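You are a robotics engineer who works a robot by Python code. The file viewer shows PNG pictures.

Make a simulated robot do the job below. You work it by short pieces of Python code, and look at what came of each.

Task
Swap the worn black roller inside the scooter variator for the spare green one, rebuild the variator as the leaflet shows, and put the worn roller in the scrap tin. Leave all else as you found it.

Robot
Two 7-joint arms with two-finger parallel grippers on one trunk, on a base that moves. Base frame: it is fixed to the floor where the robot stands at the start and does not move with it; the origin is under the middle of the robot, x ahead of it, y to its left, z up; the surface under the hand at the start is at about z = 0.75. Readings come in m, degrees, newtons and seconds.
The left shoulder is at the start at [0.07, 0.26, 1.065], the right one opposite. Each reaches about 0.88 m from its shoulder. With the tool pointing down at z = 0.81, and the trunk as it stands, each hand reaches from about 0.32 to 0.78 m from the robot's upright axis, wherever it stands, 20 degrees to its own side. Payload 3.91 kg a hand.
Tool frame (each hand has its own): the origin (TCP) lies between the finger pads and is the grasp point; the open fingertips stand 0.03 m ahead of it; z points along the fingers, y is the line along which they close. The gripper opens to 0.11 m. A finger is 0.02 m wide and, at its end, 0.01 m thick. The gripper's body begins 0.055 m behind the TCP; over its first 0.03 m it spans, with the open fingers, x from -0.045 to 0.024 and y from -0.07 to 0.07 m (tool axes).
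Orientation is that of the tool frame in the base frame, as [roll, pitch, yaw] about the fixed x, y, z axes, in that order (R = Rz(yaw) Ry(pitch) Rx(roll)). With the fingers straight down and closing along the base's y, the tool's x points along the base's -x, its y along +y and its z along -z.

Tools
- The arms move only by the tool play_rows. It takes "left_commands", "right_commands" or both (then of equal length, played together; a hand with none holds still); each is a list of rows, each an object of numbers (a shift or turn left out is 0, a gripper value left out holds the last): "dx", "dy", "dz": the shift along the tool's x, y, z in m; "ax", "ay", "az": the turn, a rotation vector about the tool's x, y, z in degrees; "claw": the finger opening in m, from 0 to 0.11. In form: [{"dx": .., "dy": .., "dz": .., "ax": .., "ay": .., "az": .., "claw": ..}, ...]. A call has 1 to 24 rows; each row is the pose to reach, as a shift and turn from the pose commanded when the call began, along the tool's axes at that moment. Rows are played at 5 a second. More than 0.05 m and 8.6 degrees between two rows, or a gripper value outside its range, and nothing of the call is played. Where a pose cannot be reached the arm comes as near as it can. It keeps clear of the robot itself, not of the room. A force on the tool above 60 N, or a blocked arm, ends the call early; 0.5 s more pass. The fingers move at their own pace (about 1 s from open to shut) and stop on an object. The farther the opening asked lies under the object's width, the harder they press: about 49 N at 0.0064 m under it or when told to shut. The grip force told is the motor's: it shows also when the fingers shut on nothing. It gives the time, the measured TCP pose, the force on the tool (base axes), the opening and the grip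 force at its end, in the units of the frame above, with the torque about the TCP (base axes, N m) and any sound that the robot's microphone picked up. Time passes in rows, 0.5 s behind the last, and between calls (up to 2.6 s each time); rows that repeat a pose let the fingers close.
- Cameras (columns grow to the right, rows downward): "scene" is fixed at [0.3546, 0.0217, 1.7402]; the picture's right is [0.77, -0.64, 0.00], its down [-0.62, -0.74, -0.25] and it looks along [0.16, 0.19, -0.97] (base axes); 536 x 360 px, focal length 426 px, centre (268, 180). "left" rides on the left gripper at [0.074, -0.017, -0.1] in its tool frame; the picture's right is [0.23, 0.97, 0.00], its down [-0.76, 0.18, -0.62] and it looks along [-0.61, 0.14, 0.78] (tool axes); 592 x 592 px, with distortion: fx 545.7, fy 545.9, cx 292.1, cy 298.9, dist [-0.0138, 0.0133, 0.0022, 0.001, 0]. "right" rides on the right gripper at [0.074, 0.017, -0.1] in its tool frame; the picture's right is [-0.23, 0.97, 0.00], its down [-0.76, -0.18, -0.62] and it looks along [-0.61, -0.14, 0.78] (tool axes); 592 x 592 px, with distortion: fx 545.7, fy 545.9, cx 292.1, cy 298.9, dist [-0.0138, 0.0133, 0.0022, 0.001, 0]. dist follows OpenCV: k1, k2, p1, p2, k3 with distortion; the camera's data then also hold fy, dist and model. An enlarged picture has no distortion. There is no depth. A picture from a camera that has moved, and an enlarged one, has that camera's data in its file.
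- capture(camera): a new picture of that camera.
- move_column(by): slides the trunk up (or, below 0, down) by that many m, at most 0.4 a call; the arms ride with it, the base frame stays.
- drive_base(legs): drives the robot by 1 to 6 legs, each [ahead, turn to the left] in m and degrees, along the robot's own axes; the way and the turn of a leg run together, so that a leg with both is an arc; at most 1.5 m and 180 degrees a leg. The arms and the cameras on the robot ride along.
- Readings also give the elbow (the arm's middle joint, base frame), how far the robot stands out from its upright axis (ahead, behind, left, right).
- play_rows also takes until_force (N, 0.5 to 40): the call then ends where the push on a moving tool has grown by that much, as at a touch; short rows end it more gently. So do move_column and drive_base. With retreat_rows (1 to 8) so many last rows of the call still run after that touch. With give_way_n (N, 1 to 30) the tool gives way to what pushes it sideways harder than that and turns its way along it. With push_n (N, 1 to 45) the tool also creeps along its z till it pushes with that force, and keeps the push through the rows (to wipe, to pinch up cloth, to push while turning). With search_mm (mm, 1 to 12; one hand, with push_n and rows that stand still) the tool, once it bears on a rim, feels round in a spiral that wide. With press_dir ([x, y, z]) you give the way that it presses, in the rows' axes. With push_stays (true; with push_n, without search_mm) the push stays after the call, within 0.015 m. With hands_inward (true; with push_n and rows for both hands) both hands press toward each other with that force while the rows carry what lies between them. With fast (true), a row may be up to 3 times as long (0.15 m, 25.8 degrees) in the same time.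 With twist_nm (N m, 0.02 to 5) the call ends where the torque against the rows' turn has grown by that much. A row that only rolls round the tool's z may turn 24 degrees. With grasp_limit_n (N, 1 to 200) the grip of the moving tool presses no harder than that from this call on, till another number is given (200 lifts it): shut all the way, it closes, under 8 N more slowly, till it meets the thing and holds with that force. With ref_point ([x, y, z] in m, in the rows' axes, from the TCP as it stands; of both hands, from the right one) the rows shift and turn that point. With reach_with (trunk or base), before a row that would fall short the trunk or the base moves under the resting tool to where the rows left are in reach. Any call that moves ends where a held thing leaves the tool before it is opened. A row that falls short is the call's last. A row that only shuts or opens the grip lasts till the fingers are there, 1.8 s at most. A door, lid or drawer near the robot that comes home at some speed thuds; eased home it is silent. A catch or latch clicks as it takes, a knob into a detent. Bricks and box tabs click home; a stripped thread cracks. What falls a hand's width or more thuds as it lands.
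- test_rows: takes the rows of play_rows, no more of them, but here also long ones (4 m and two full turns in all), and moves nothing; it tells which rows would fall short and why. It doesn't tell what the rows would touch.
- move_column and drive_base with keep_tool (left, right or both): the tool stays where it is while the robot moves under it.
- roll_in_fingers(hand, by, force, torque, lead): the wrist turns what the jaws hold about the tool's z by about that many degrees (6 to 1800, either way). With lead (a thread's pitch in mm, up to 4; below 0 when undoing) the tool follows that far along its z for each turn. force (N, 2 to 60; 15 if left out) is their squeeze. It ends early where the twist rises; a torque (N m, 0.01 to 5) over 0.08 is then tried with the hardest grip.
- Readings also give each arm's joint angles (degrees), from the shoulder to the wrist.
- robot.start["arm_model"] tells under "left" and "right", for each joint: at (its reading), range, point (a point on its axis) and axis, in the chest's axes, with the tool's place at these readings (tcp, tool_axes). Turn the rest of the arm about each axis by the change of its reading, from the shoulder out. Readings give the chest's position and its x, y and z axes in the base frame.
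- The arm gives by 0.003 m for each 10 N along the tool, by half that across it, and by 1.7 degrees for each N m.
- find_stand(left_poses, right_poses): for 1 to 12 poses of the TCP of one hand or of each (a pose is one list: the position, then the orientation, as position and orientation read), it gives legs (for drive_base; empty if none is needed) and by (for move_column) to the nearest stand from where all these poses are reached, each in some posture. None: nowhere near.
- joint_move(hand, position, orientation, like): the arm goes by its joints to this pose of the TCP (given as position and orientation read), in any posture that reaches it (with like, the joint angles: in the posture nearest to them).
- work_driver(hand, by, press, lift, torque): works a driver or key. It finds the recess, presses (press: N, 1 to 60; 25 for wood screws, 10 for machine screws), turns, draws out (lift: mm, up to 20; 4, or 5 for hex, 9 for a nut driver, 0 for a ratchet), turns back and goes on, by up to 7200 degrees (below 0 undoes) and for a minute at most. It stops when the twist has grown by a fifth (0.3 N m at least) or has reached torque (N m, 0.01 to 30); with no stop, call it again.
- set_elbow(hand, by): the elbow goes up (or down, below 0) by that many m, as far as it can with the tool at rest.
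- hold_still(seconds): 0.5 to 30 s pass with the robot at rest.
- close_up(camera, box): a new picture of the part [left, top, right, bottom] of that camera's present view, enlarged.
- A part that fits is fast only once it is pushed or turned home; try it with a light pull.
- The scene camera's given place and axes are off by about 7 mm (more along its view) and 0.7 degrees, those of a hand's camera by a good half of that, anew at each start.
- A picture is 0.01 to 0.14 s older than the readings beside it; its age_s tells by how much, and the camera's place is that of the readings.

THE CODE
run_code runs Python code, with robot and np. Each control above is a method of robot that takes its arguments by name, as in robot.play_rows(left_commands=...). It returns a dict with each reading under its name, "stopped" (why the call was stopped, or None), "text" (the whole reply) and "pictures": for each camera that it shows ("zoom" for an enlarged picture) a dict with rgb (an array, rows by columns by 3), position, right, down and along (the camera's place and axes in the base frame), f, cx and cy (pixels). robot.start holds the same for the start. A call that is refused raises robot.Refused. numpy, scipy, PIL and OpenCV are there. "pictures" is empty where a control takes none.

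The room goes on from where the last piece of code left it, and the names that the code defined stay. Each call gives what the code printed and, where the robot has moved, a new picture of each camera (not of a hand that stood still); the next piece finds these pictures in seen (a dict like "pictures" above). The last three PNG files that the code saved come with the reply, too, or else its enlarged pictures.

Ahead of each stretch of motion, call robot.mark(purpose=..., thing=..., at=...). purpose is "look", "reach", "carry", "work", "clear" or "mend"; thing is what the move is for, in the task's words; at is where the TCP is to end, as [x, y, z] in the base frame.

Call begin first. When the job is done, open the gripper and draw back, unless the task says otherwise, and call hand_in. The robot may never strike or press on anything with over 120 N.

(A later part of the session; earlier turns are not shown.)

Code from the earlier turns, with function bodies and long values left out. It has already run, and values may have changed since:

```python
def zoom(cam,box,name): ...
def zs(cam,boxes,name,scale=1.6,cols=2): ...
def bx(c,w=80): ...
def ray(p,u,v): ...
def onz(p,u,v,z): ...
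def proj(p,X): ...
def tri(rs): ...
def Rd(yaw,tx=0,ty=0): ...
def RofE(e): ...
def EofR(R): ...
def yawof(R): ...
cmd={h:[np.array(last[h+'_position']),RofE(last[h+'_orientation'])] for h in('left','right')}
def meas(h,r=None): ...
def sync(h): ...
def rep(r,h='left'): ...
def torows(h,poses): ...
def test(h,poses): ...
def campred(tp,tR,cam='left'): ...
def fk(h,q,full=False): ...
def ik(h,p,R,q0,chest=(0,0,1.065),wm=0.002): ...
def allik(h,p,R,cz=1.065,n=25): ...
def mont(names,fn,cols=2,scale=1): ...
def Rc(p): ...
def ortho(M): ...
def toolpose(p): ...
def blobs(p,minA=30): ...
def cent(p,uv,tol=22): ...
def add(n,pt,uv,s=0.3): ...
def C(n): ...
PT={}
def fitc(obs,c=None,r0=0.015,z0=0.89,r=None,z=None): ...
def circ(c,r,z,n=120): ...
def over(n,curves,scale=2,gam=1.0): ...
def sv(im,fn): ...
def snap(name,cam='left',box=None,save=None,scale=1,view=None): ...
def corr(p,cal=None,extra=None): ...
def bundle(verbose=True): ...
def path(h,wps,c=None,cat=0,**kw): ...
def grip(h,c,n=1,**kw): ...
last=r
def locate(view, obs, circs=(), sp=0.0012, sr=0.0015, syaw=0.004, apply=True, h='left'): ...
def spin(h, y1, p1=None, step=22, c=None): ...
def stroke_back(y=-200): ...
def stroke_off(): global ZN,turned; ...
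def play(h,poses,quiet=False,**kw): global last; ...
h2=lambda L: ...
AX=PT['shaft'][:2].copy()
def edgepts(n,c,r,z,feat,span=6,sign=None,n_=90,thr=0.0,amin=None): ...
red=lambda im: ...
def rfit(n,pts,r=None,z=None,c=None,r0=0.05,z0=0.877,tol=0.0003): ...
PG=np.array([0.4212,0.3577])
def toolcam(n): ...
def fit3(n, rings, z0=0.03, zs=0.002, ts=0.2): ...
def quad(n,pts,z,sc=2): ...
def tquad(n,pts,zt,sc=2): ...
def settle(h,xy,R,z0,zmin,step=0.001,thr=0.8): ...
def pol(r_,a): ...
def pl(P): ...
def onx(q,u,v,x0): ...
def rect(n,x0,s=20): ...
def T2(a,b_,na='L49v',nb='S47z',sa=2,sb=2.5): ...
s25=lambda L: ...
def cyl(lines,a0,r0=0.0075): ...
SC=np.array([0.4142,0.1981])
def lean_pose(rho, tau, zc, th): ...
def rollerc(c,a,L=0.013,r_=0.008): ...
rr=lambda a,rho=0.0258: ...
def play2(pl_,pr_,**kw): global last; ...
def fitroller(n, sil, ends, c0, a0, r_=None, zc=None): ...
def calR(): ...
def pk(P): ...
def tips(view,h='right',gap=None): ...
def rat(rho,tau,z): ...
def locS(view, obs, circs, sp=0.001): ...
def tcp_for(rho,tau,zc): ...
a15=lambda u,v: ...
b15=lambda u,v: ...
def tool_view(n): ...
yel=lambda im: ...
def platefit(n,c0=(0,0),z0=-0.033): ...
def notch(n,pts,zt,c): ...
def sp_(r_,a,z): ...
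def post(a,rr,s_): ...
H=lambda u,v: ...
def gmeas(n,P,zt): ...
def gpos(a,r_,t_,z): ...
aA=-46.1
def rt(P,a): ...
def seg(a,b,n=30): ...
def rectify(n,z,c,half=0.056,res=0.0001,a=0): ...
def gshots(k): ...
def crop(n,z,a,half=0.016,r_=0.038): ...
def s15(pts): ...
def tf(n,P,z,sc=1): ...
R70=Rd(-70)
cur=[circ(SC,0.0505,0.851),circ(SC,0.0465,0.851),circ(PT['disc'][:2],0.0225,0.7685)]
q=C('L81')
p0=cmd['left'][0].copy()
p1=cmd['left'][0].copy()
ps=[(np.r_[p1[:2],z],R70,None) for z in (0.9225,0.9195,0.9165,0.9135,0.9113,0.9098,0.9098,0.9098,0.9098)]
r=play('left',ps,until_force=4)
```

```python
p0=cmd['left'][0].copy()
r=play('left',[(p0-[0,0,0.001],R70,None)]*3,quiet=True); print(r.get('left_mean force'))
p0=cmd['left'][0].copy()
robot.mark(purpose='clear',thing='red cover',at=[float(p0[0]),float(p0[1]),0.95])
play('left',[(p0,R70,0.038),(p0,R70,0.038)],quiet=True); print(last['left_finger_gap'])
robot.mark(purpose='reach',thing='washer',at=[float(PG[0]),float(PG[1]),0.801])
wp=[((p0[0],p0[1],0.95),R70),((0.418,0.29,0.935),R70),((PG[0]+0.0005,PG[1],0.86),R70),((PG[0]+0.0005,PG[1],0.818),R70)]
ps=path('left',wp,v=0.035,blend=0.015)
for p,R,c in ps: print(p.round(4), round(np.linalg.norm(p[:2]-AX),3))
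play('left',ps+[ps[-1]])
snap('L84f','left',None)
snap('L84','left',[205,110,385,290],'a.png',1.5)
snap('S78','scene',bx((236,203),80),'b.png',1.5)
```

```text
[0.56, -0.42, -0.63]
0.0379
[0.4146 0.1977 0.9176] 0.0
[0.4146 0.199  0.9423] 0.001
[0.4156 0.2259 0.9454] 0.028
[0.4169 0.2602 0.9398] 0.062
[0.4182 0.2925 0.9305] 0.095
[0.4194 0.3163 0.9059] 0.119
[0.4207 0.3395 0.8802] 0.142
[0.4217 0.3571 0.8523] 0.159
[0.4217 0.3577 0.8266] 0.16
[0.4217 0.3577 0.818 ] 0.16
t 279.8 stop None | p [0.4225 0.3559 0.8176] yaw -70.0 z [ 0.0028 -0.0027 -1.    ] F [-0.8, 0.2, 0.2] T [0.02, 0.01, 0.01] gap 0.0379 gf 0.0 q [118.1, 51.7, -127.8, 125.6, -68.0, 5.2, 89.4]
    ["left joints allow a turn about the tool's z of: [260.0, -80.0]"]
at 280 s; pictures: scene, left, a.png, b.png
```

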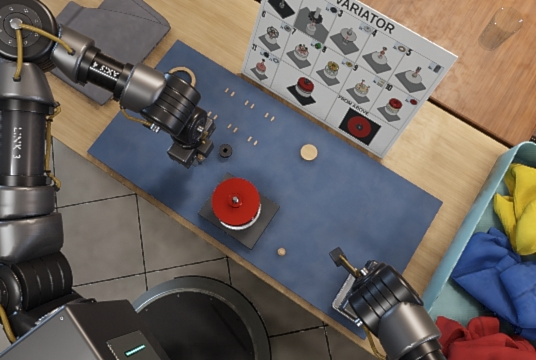

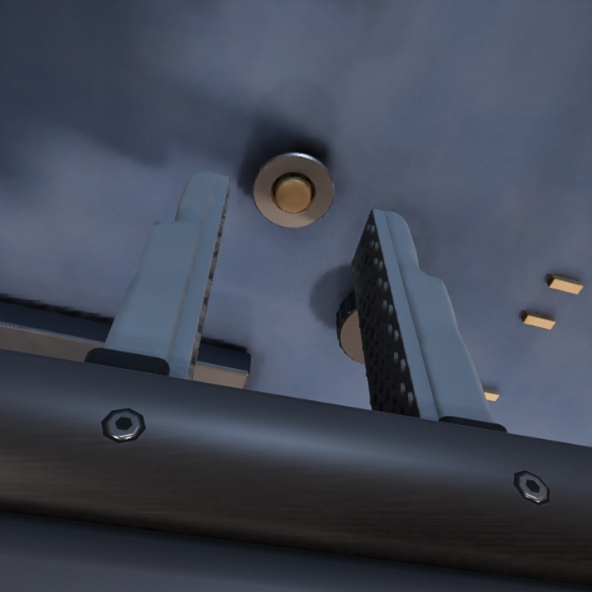

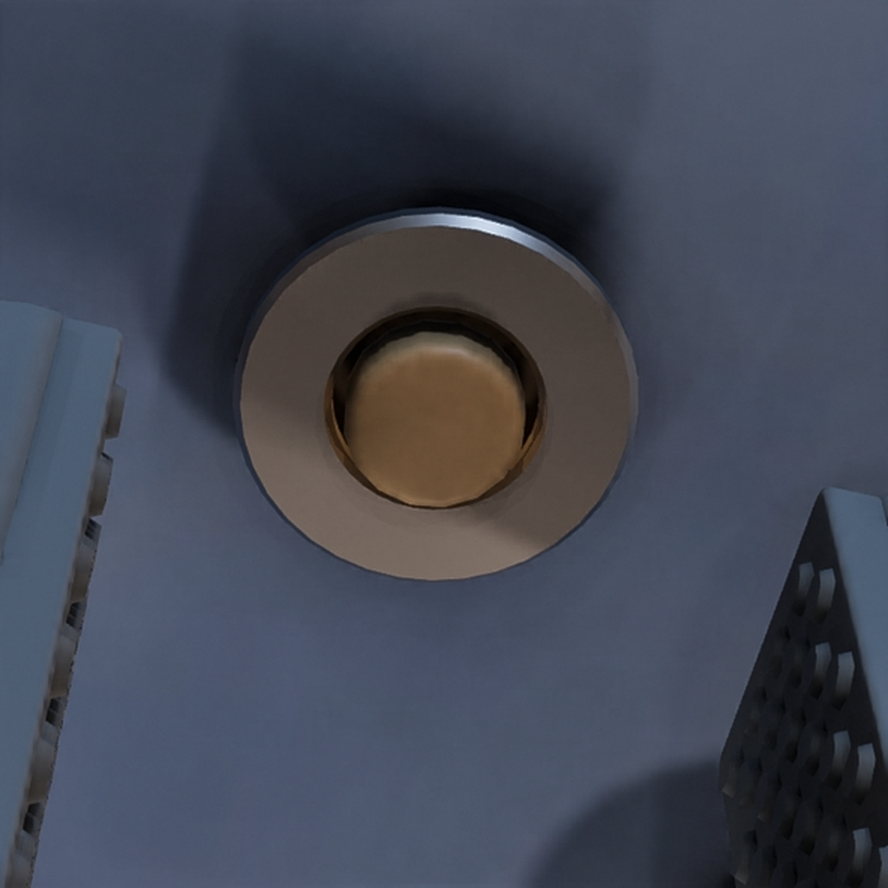

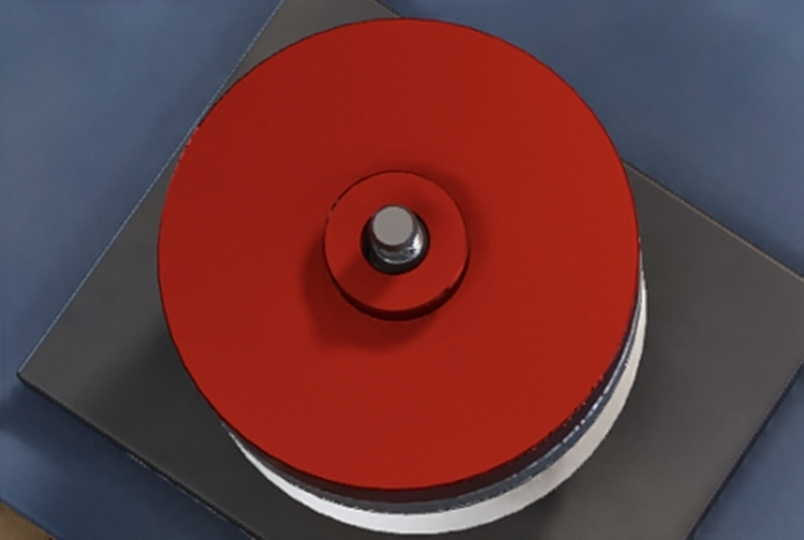

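```python
m=tool_view('L84')
o=s15([(240,400),(255,465),(300,532),(365,570),(435,581),(510,568),(580,520),(622,450),(631,385),(605,305),(550,255),(490,231),(435,226),(360,238),(295,280),(255,335)])
print(fitc({m:o},z=-0.0456))
cw=fitc({m:o},z=-0.0456)[0]
p_,R_=cmd['left']; p_=p_.copy(); t=p_+R_@np.array([-cw[0],cw[1],0.0172]); print(t)
ps=[(p_+(t-p_)*np.array([min(1,k*1.6),min(1,k*1.6),k]),R70,0.034) for k in (0.25,0.6,0.9,1)]+[(t,R70,None)]
r=play('left',ps)
snap('L85f','left',None)
snap('L85','left',[205,130,385,310],'a.png',1.5)
```

```text
(array([-0.0016, -0.0006]), 0.0119, -0.0456, 'rms mm 0.10')
[0.4206 0.359  0.8008]
t 280.9 stop None | p [0.4196 0.3587 0.8009] yaw -70.0 z [ 0.0028 -0.0027 -1.    ] F [0.2, -0.4, 0.5] T [-0.02, 0.02, 0.02] gap 0.0338 gf 0.0 q [115.7, 52.1, -128.2, 125.3, -66.9, 2.8, 88.7]
    ["left joints allow a turn about the tool's z of: [260.0, -80.0]"]
at 281 s; pictures: scene, left, a.png
```

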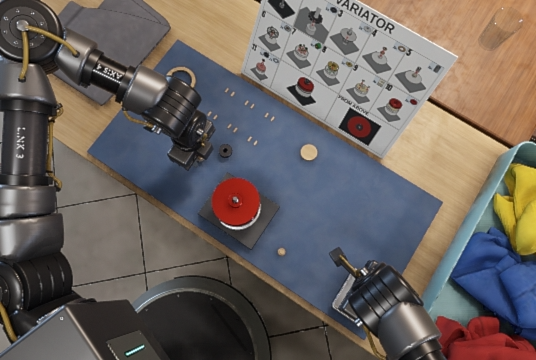

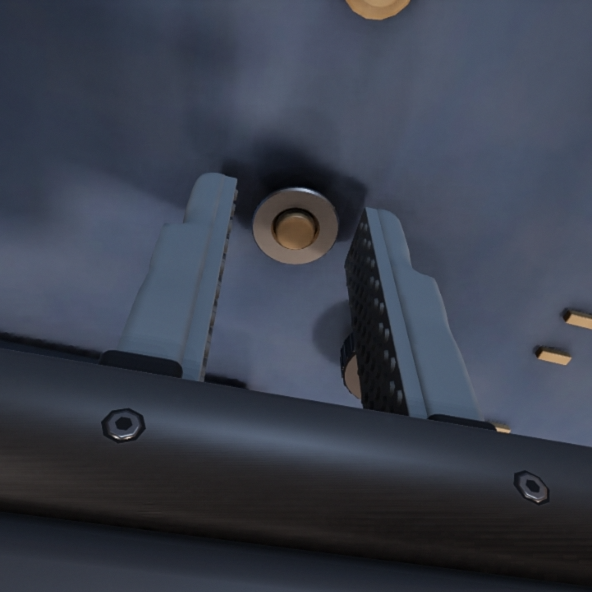

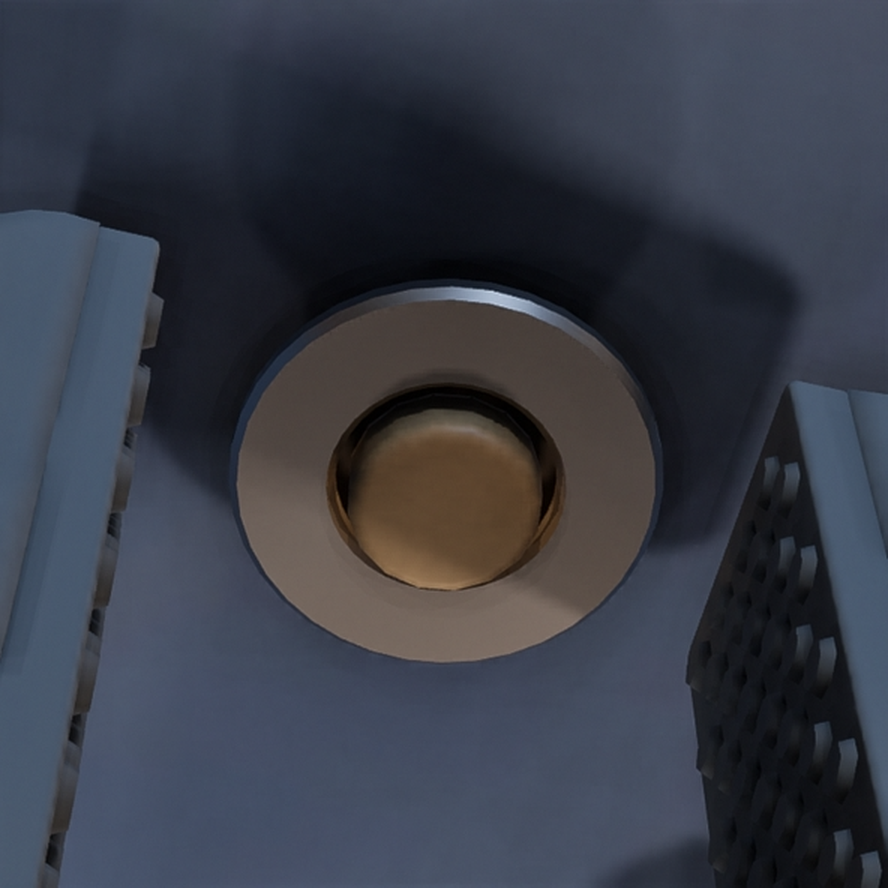

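```python
m=tool_view('L85')
o=s15([(237,480),(252,548),(300,612),(370,650),(445,662),(525,648),(595,605),(642,535),(655,470),(625,385),(570,335),(505,306),(445,300),(365,314),(295,358),(253,415)])
print(fitc({m:o},z=-0.0284), fitc({m:o},r=0.0119,z0=-0.028))
t=cmd['left'][0].copy()
cw=fitc({m:o},z=-0.0284)[0]
t2=t+R70@np.array([-cw[0]*0.7,cw[1]*0.7,0]); print(t2-t)
r=play('left',[(t2,R70,0.0215)]*3)
snap('L86','left',[205,130,385,310],'a.png',1.5)
```

```text
(array([0.0005, 0.0005]), 0.0117, -0.0284, 'rms mm 0.06') (array([0.0015, 0.0008]), 0.0119, -0.0302, 'rms mm 0.06')
[ 0.0004 -0.0002  0.    ]
t 281.9 stop None | p [0.4197 0.3589 0.8005] yaw -70.0 z [ 0.0028 -0.0027 -1.    ] F [0.3, -0.5, -0.6] T [-0.01, 0.01, -0.02] gap 0.0225 gf 8.9 q [115.6, 52.1, -128.2, 125.2, -66.9, 2.8, 88.6]
    ["left joints allow a turn about the tool's z of: [260.0, -80.0]"]
at 282 s; pictures: scene, left, a.png
```

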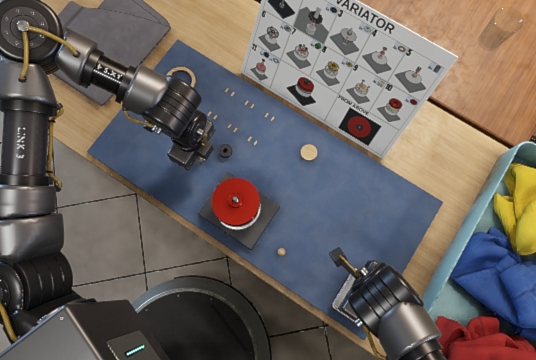

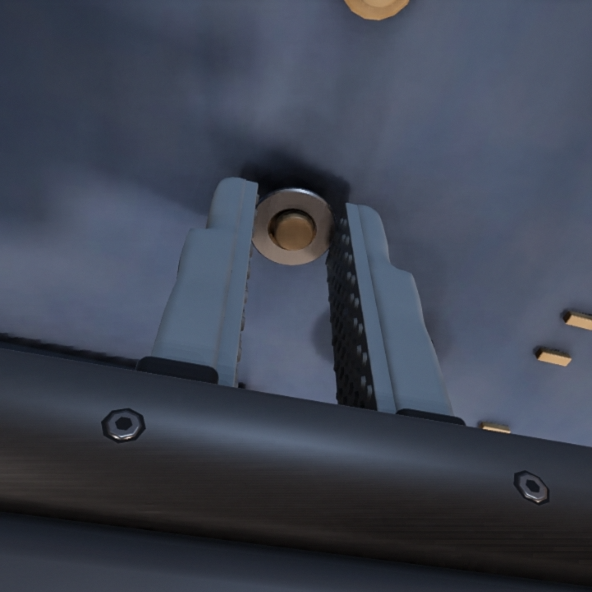

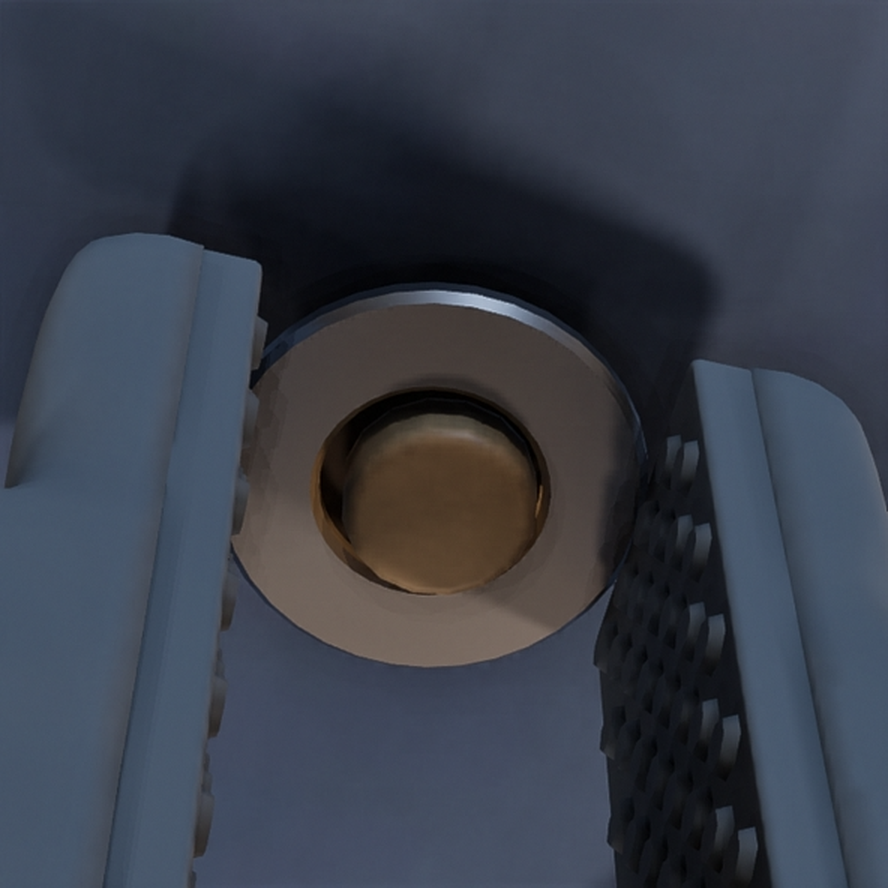

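```python
p0=cmd['left'][0].copy()
tV=np.r_[np.array([0.4146,0.1977])+(R70@[0.0005,0,0])[:2],0.9365]
robot.mark(purpose='carry',thing='washer onto the shaft',at=[float(tV[0]),float(tV[1]),0.919])
wp=[(p0+[0,0,0.045],R70),((0.418,0.285,0.935),R70),((tV[0],tV[1]+0.006,0.958),R70),(np.r_[tV[:2],0.948],R70),(tV,R70)]
ps=path('left',wp,v=0.03,blend=0.012)
for p,R,c in ps: print(p.round(4), round(np.linalg.norm(p[:2]-AX),3))
play('left',ps+[ps[-1]])
snap('L87f','left',None)
snap('L87','left',[225,150,365,290],'a.png',2)
```

```text
[0.421  0.3588 0.8082] 0.161
[0.421  0.3588 0.8305] 0.161
[0.4207 0.3496 0.8569] 0.152
[0.4199 0.3306 0.8798] 0.133
[0.4191 0.3117 0.9028] 0.114
[0.4183 0.2927 0.9257] 0.095
[0.4173 0.2681 0.9398] 0.07
[0.416  0.2395 0.948 ] 0.042
[0.4147 0.2111 0.9554] 0.013
[0.4144 0.1984 0.9439] 0.001
[0.4144 0.1982 0.9365] 0.0
t 284.8 stop None | p [0.4156 0.1987 0.9362] yaw -70.0 z [ 0.0028 -0.0027 -1.    ] F [-0.4, -0.6, -0.1] T [0.0, -0.05, 0.0] gap 0.0225 gf 8.6 q [127.6, 29.9, -112.0, 129.1, -67.8, 23.5, 117.7]
    ["left joints allow a turn about the tool's z of: [290.0, -50.0]"]
at 285 s; pictures: scene, left, a.png
```

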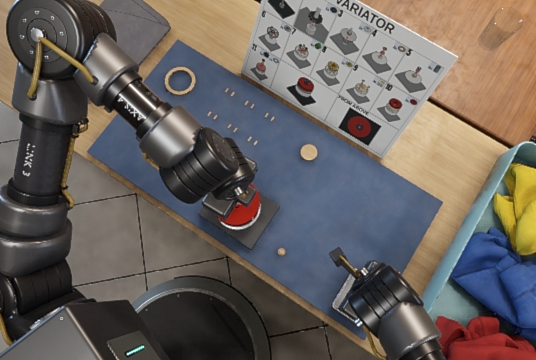

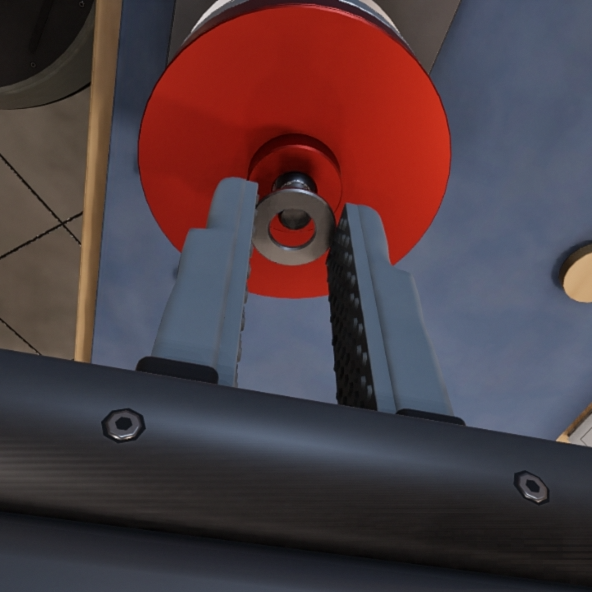

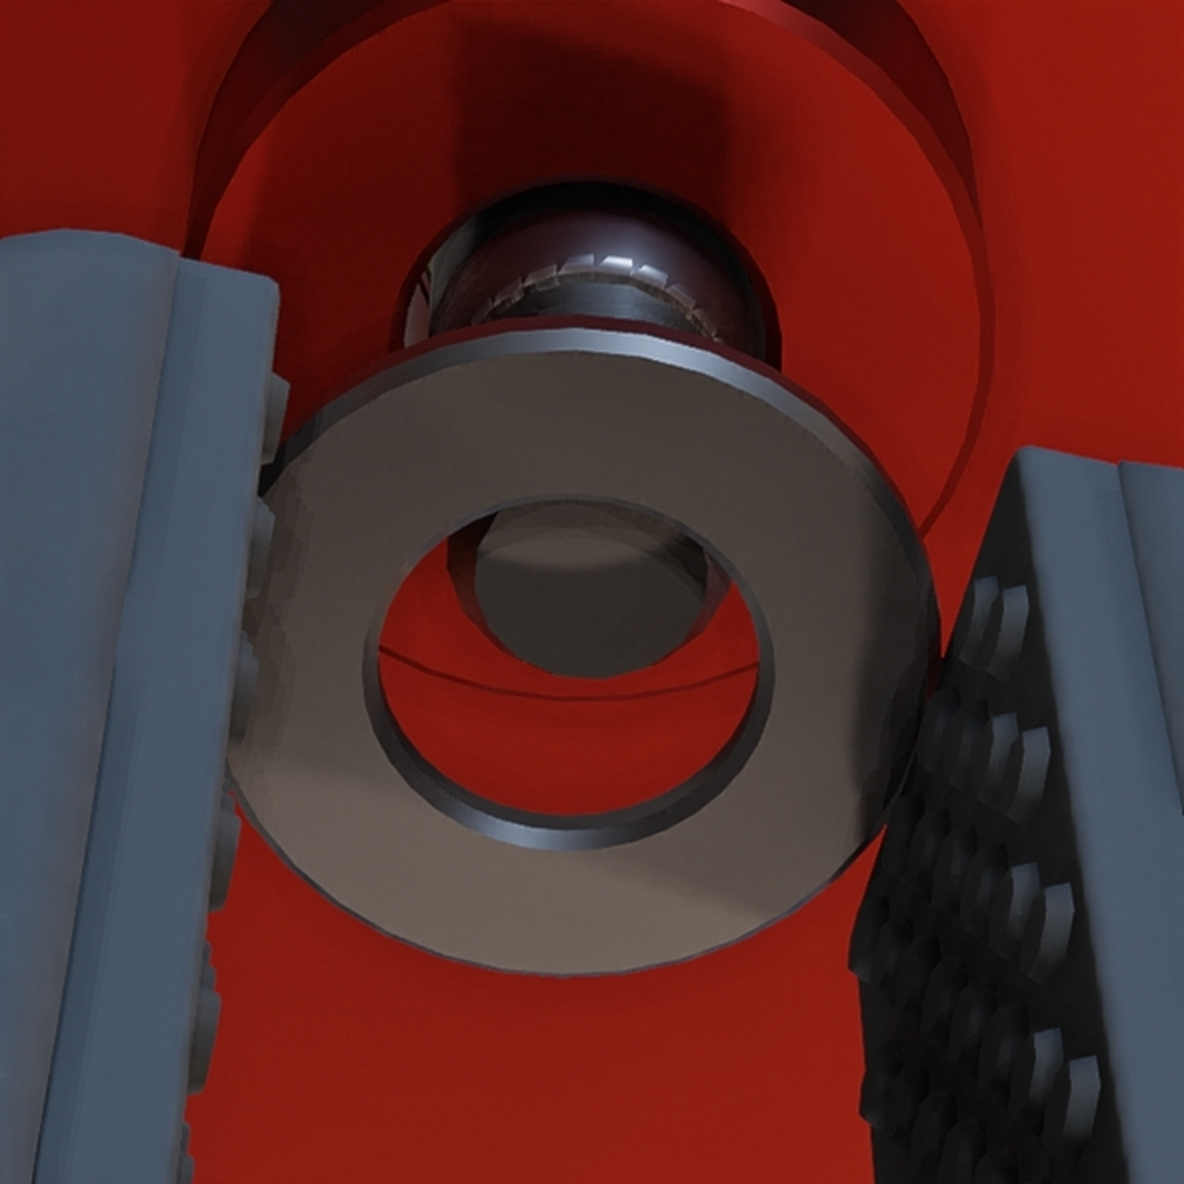

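```python
m=tool_view('L87f'); pts=edgepts(m,(0,0.0),0.0503,0.8751-0.9365,red,sign=-1,thr=0.02,span=14,n_=120); rf=rfit(m,pts,r=0.0503,z0=-0.06); print(rf)
m=tool_view('L87'); s2=lambda P:[(u/2-0.25,v/2-0.25) for u,v in P]
zs=rf[2]+0.0268
tip=s2([(475,580),(485,620),(520,660),(560,675),(598,679),(650,666),(690,633),(707,590),(700,550),(485,540)])
print('tip',fitc({m:tip},z=zs))
bo=s2([(363,670),(380,745),(430,805),(500,840),(565,850),(650,836),(730,785),(768,715),(774,660),(745,575),(680,520),(580,494),(480,510),(400,575)])
for z in (-0.028,-0.029): print('bore',fitc({m:bo},z=z))
```

```text
(array([0.0004, 0.0001]), 0.0503, -0.0618, 'rms mm 0.07', 83)
tip (array([0.0009, 0.0005]), 0.0039, -0.035, 'rms mm 0.04')
bore (array([ 0.0008, -0.0003]), 0.0068, -0.028, 'rms mm 0.04')
bore (array([ 0.0014, -0.0001]), 0.0068, -0.029, 'rms mm 0.04')
at 285 s; pictures: none, as the robot has not moved
```

```python
p0=cmd['left'][0].copy(); p1=p0+R70@np.array([0.0001,0.0007,0])
ps=[(np.r_[p1[:2],z],R70,None) for z in (0.935,0.9315,0.9275,0.9235,0.9205,0.9187,0.9187,0.9187)]
r=play('left',ps,until_force=3); print(r.get('left_mean force'))
snap('L88','left',[225,165,365,305],'a.png',1.5)
```

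```text
t 286.6 stop None | p [0.4153 0.1983 0.9201] yaw -70.0 z [ 0.0028 -0.0027 -1.    ] F [0.8, 0.6, 0.2] T [0.01, -0.02, -0.01] gap 0.0226 gf 8.8 q [125.4, 29.8, -112.6, 129.4, -67.5, 20.8, 117.9]
    ["left joints allow a turn about the tool's z of: [290.0, -50.0]"]
[-0.07, -0.26, 0.5]
at 287 s; pictures: scene, left, a.png
```

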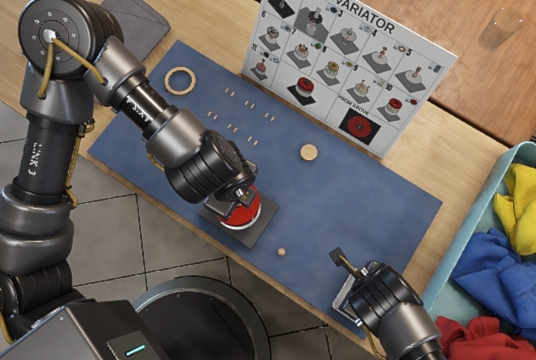

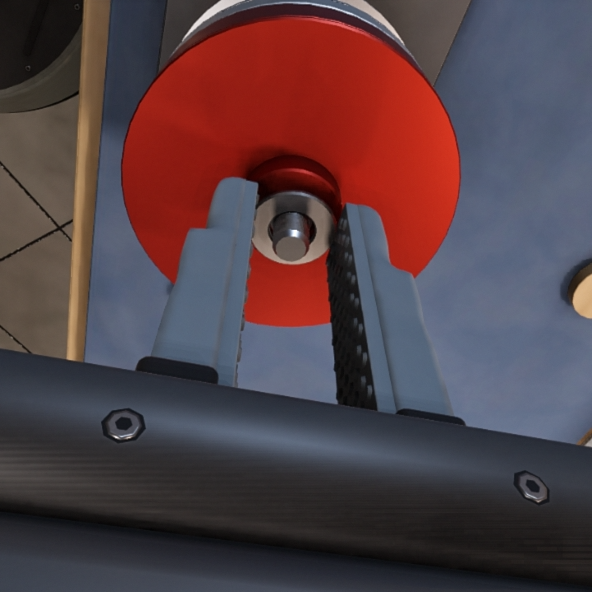

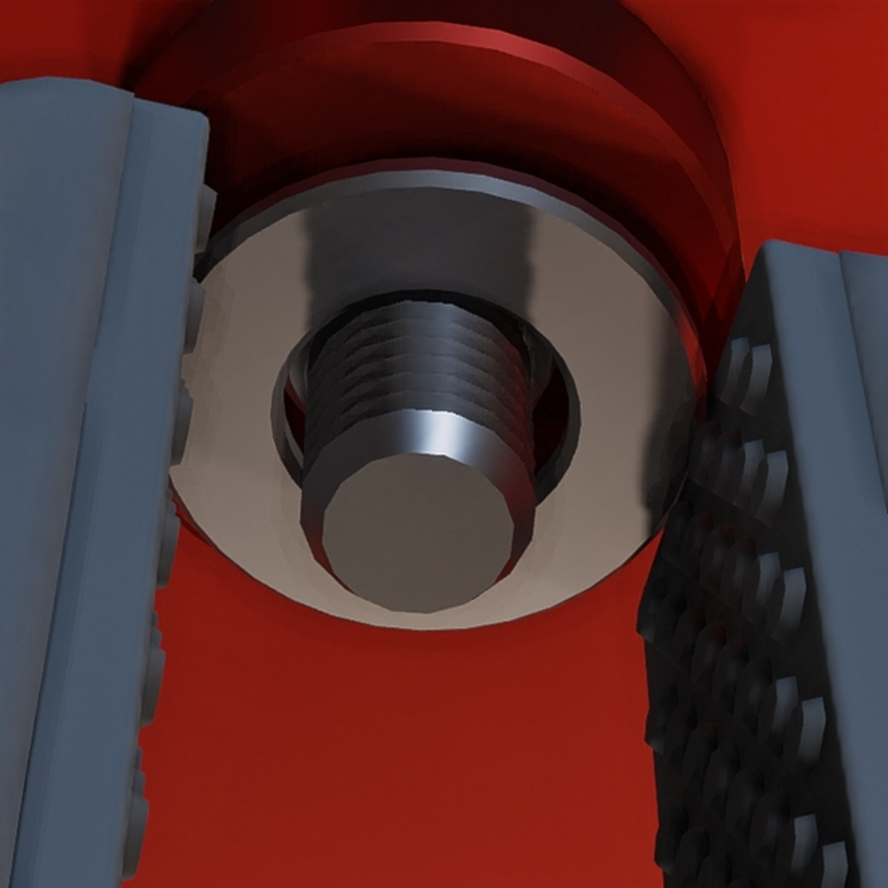

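```python
p0=cmd['left'][0].copy()+R70@np.array([0,-0.0002,0.001])
r=play('left',[(p0,R70,None),(p0,R70,None),(p0,R70,0.042),(p0,R70,0.042)]); print(r.get('left_mean force'))
snap('L89','left',[225,150,365,290],'a.png',2)
snap('L89f','left',None)
m=tool_view('L89f'); pts=edgepts(m,(0,0.0),0.0503,0.8751-0.919,red,sign=-1,thr=0.02,span=14,n_=120); rf=rfit(m,pts,r=0.0503,z0=-0.06); print(rf)
```

```text
t 288.1 stop None | p [0.4159 0.1991 0.9189] yaw -70.0 z [ 0.0028 -0.0027 -1.    ] F [-0.6, -0.4, -0.1] T [-0.05, 0.0, 0.03] gap 0.0419 gf 0.0 q [125.2, 29.8, -112.6, 129.5, -67.5, 20.6, 117.9]
    ["left joints allow a turn about the tool's z of: [290.0, -50.0]"]
[-0.26, 0.12, 0.6]
(array([ 0.0009, -0.0008]), 0.0503, -0.044, 'rms mm 0.06', 86)
at 288 s; pictures: scene, left, a.png
```

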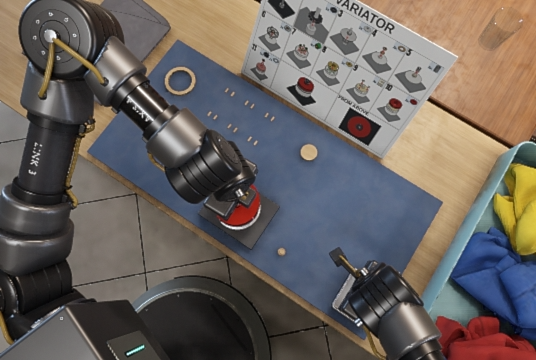

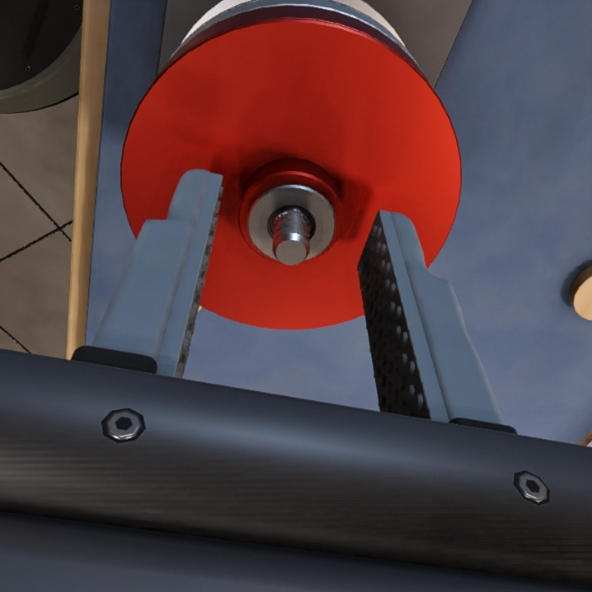

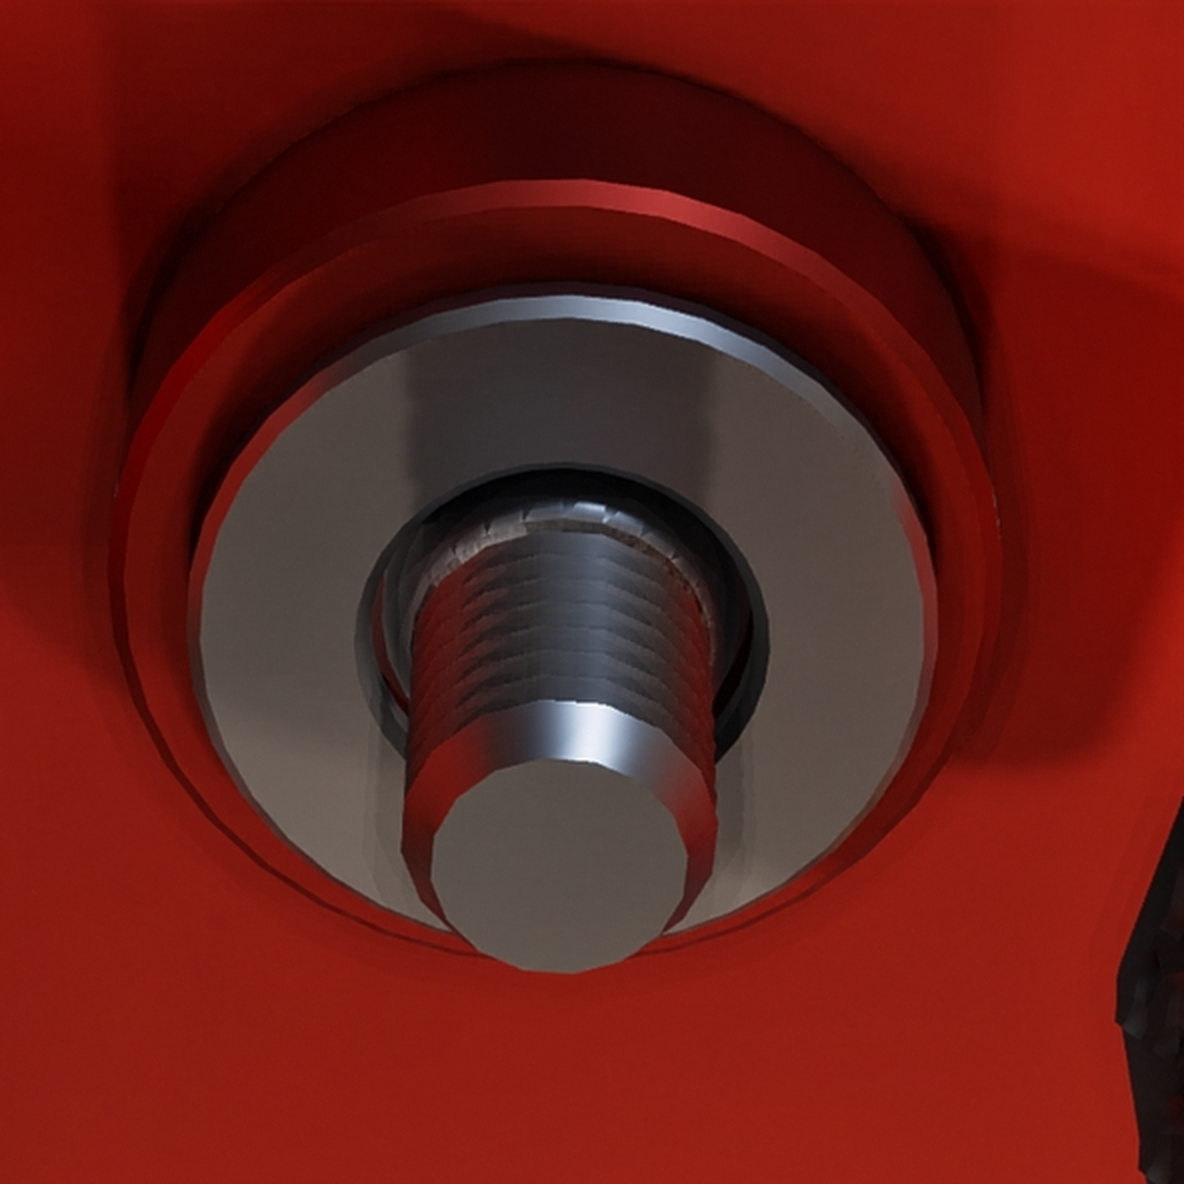

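```python
m=tool_view('L89')
tip=s2([(432,865),(440,915),(480,955),(530,972),(572,974),(630,958),(672,918),(688,865),(672,812),(635,777),(590,761),(530,763),(470,787),(440,825)])
print('tip',fitc({m:tip},z=-0.044+0.0268), fitc({m:tip},r=0.0039,z0=-0.017))
wo=s2([(200,640),(215,740),(270,835),(350,900),(760,890),(850,820),(905,735),(924,630),(895,505),(820,400),(700,338),(570,318),(440,335),(320,395),(230,510)])
print('washer',fitc({m:wo},z=-0.044+0.0134))
p0=cmd['left'][0].copy(); R25=Rd(-25)
NP_=np.array([0.4763,0.3318])
robot.mark(purpose='reach',thing='knurled nut',at=[float(NP_[0]),float(NP_[1]),0.7945])
wp=[((p0[0],p0[1],0.948),R70),((0.448,0.275,0.935),Rd(-48)),((NP_[0],NP_[1],0.865),R25),((NP_[0],NP_[1],0.815),R25)]
ps=path('left',wp,v=0.035,blend=0.015)
for p,R,c in ps: print(p.round(4),round(yawof(R),1), round(np.linalg.norm(p[:2]-AX),3))
play('left',ps+[ps[-1]])
snap('L90f','left',None)
snap('L90','left',[205,110,385,290],'a.png',1.5)
snap('S79','scene',bx((236,203),80),'b.png',1.5)
```

```text
tip (array([ 0.0013, -0.0005]), 0.004, -0.0172, 'rms mm 0.05') (array([-0.0009, -0.001 ]), 0.0039, -0.0137, 'rms mm 0.05')
washer (array([ 0.0013, -0.0005]), 0.0121, -0.0306, 'rms mm 0.16')
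[0.4149 0.1984 0.9262] -70.0 0.001
[0.4166 0.2025 0.9452] -68.8 0.005
[0.4262 0.2246 0.9436] -62.5 0.029
[0.4364 0.2482 0.9396] -55.7 0.055
[0.4465 0.2714 0.9347] -48.9 0.08
[0.4552 0.2894 0.9172] -42.2 0.1
[0.4635 0.3062 0.8966] -35.4 0.119
[0.4719 0.3229 0.876 ] -28.6 0.138
[0.4763 0.3318 0.849 ] -25.0 0.147
[0.4763 0.3318 0.8235] -25.0 0.147
[0.4763 0.3318 0.815 ] -25.0 0.147
t 290.7 stop None | p [0.477  0.3321 0.8142] yaw -25.1 z [ 0.0031  0.0024 -1.    ] F [0.8, 0.3, 0.2] T [-0.02, -0.01, 0.02] gap 0.0419 gf 0.0 q [113.5, 44.6, -124.0, 114.7, -67.9, 7.9, 131.6]
    ["left joints allow a turn about the tool's z of: [300.0, -40.0]"]
at 291 s; pictures: scene, left, a.png, b.png
```

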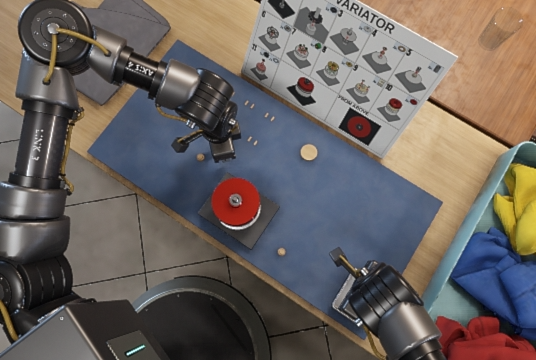

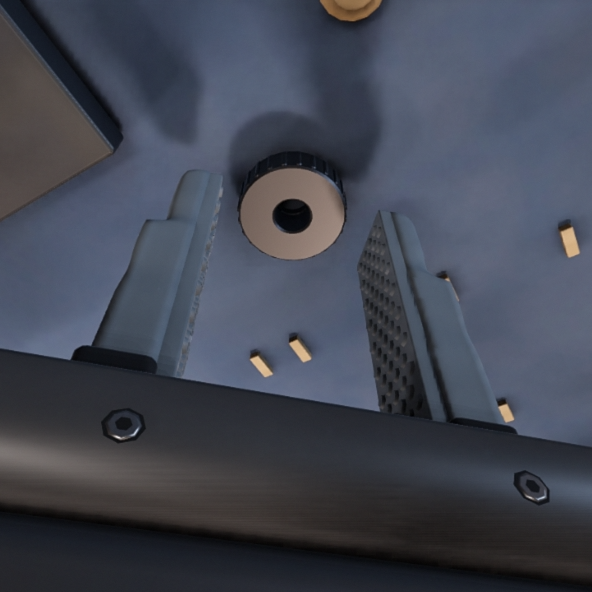

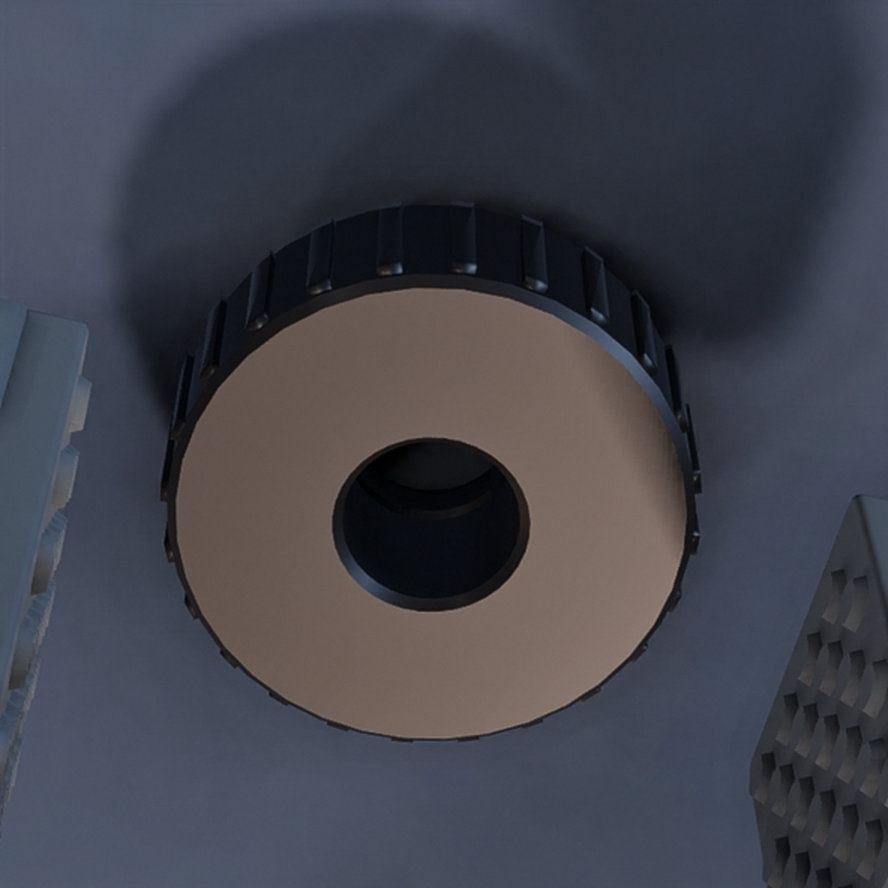

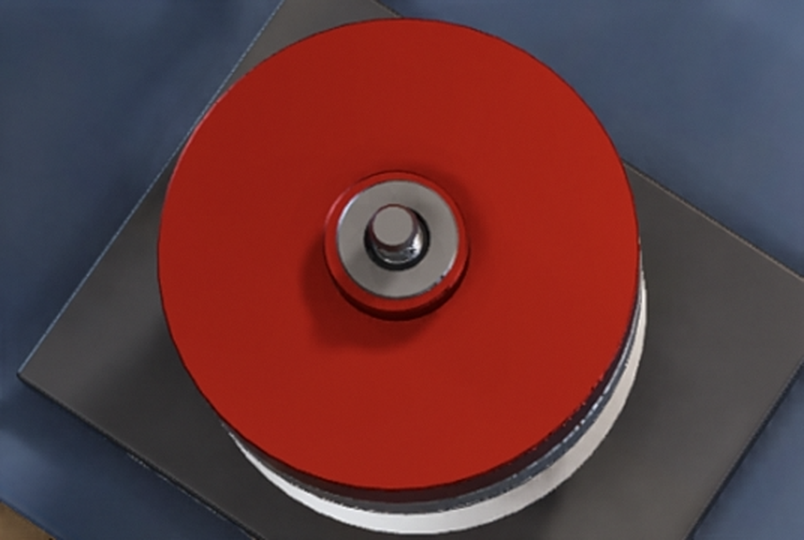

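```python
m=tool_view('L90')
o=s15([(176,520),(190,590),(245,670),(330,722),(430,738),(540,720),(625,660),(675,580),(686,510),(660,415),(600,345),(520,302),(430,288),(330,305),(250,355),(195,430)])
print(fitc({m:o},z=-0.0382))
b=s15([(332,525),(350,572),(390,602),(430,611),(485,597),(520,560),(530,520),(512,473),(470,444),(430,436),(380,448),(345,482)])
print(fitc({m:b},z=-0.0382))
cw=fitc({m:o},z=-0.0382)[0]
p_,R_=cmd['left']; p_=p_.copy(); t=p_+R_@np.array([-cw[0],cw[1],0.0198]); print(t)
ps=[(p_+(t-p_)*np.array([min(1,k*1.6),min(1,k*1.6),k]),R25,None) for k in (0.25,0.6,0.9,1)]+[(t,R25,0.026)]*3
r=play('left',ps); print(r.get('left_mean force'))
snap('L91f','left',None)
snap('L91','left',[205,150,385,330],'a.png',1.5)
```

```text
(array([0.0023, 0.    ]), 0.0152, -0.0382, 'rms mm 0.06')
(array([0.0022, 0.    ]), 0.0059, -0.0382, 'rms mm 0.03')
[0.4784 0.3308 0.7952]
t 292.7 stop None | p [0.4792 0.3322 0.7947] yaw -25.1 z [ 0.0031  0.0024 -1.    ] F [0.8, -0.5, 0.9] T [0.02, -0.02, -0.01] gap 0.0289 gf 24.1 q [110.7, 44.2, -124.3, 113.4, -66.5, 5.8, 130.9]
    ["left joints allow a turn about the tool's z of: [300.0, -40.0]"]
[-0.19, -0.05, 0.29]
at 293 s; pictures: scene, left, a.png
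```

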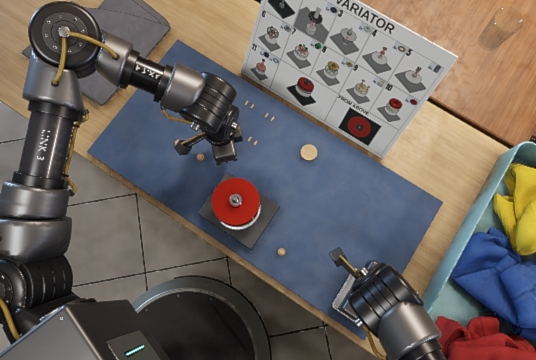

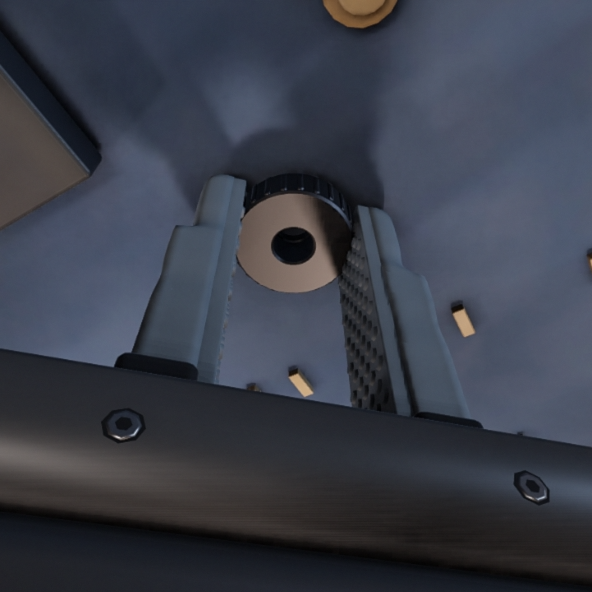

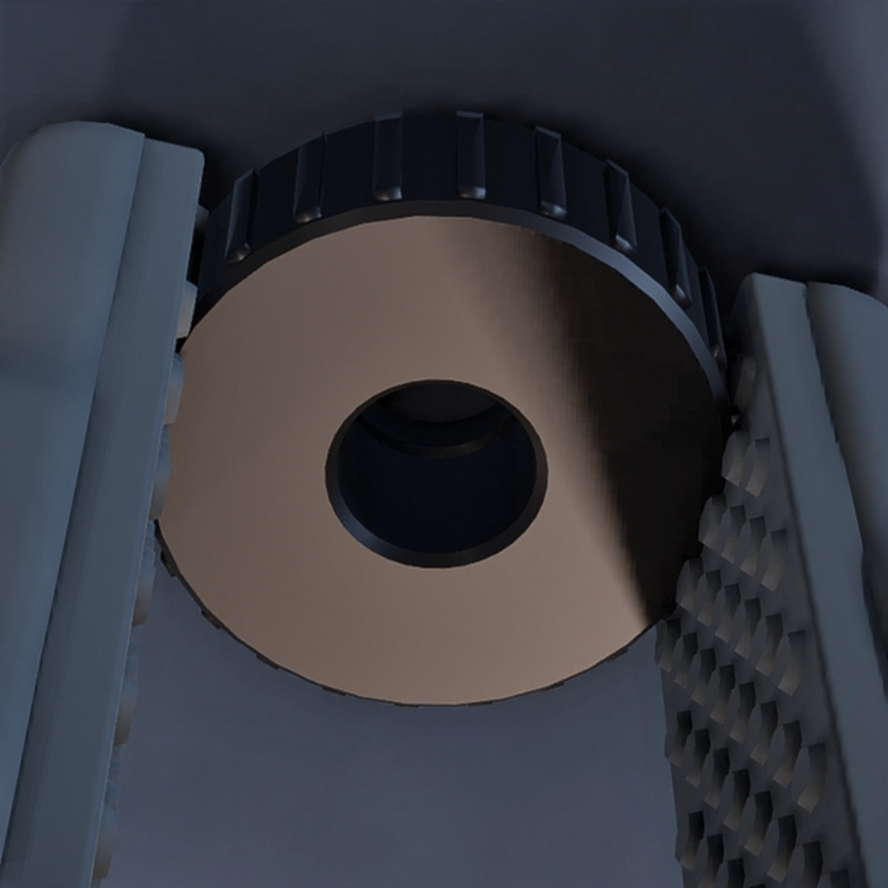

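```python
m=tool_view('L91')
b=s15([(325,472),(345,528),(390,558),(437,568),(495,553),(535,515),(548,472),(528,420),(485,389),(437,379),(380,392),(342,428)])
o=s15([(165,548),(215,622),(300,678),(430,704),(560,680),(650,625),(690,325),(620,258),(520,224),(440,215),(340,232),(250,275),(190,335)])
print(fitc({m:b},z=-0.0183),fitc({m:o},z=-0.0183),fitc({m:o},r=0.0152,z0=-0.018))
p0=cmd['left'][0].copy()
tV=np.array([0.4141,0.1979,0.939])
robot.mark(purpose='carry',thing='knurled nut onto the shaft',at=[float(tV[0]),float(tV[1]),0.928])
wp=[(p0+[0,0,0.045],R25),((0.452,0.275,0.935),R25),((tV[0]+0.003,tV[1]+0.006,0.962),R25),(np.r_[tV[:2],0.951],R25),(tV,R25)]
ps=path('left',wp,v=0.03,blend=0.012)
for p,R,c in ps: print(p.round(4), round(np.linalg.norm(p[:2]-AX),3))
test('left',ps)
play('left',ps+[ps[-1]])
snap('L92f','left',None)
snap('L92','left',[205,130,385,310],'a.png',2)
```

```text
(array([-0.0001, -0.0002]), 0.0059, -0.0183, 'rms mm 0.05') (array([-0.0001, -0.    ]), 0.0154, -0.0183, 'rms mm 0.20') (array([-0.0012, -0.0003]), 0.0152, -0.0166, 'rms mm 0.20')
[0.4784 0.3308 0.8026] 0.147
[0.4784 0.3308 0.8247] 0.147
[0.4751 0.3239 0.852 ] 0.14
[0.4682 0.3092 0.8768] 0.124
[0.4613 0.2946 0.9017] 0.107
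[0.4544 0.28   0.9264] 0.091
[0.4439 0.2585 0.9413] 0.067
[0.4315 0.2333 0.9508] 0.039
[0.4194 0.2085 0.9591] 0.012
[0.4142 0.198  0.9463] 0.0
[0.4141 0.1979 0.939 ] 0.001
every row is in reach
t 295.4 stop None | p [0.4136 0.1983 0.9398] yaw -25.1 z [ 0.0015  0.0032 -1.    ] F [0.7, -0.4, -1.4] T [0.03, 0.01, -0.01] gap 0.0289 gf 23.7 q [129.3, 29.3, -113.7, 129.0, -66.3, 24.3, 162.6]
    ["left joints allow a turn about the tool's z of: [330.0, -10.0]"]
at 295 s; pictures: scene, left, a.png
```

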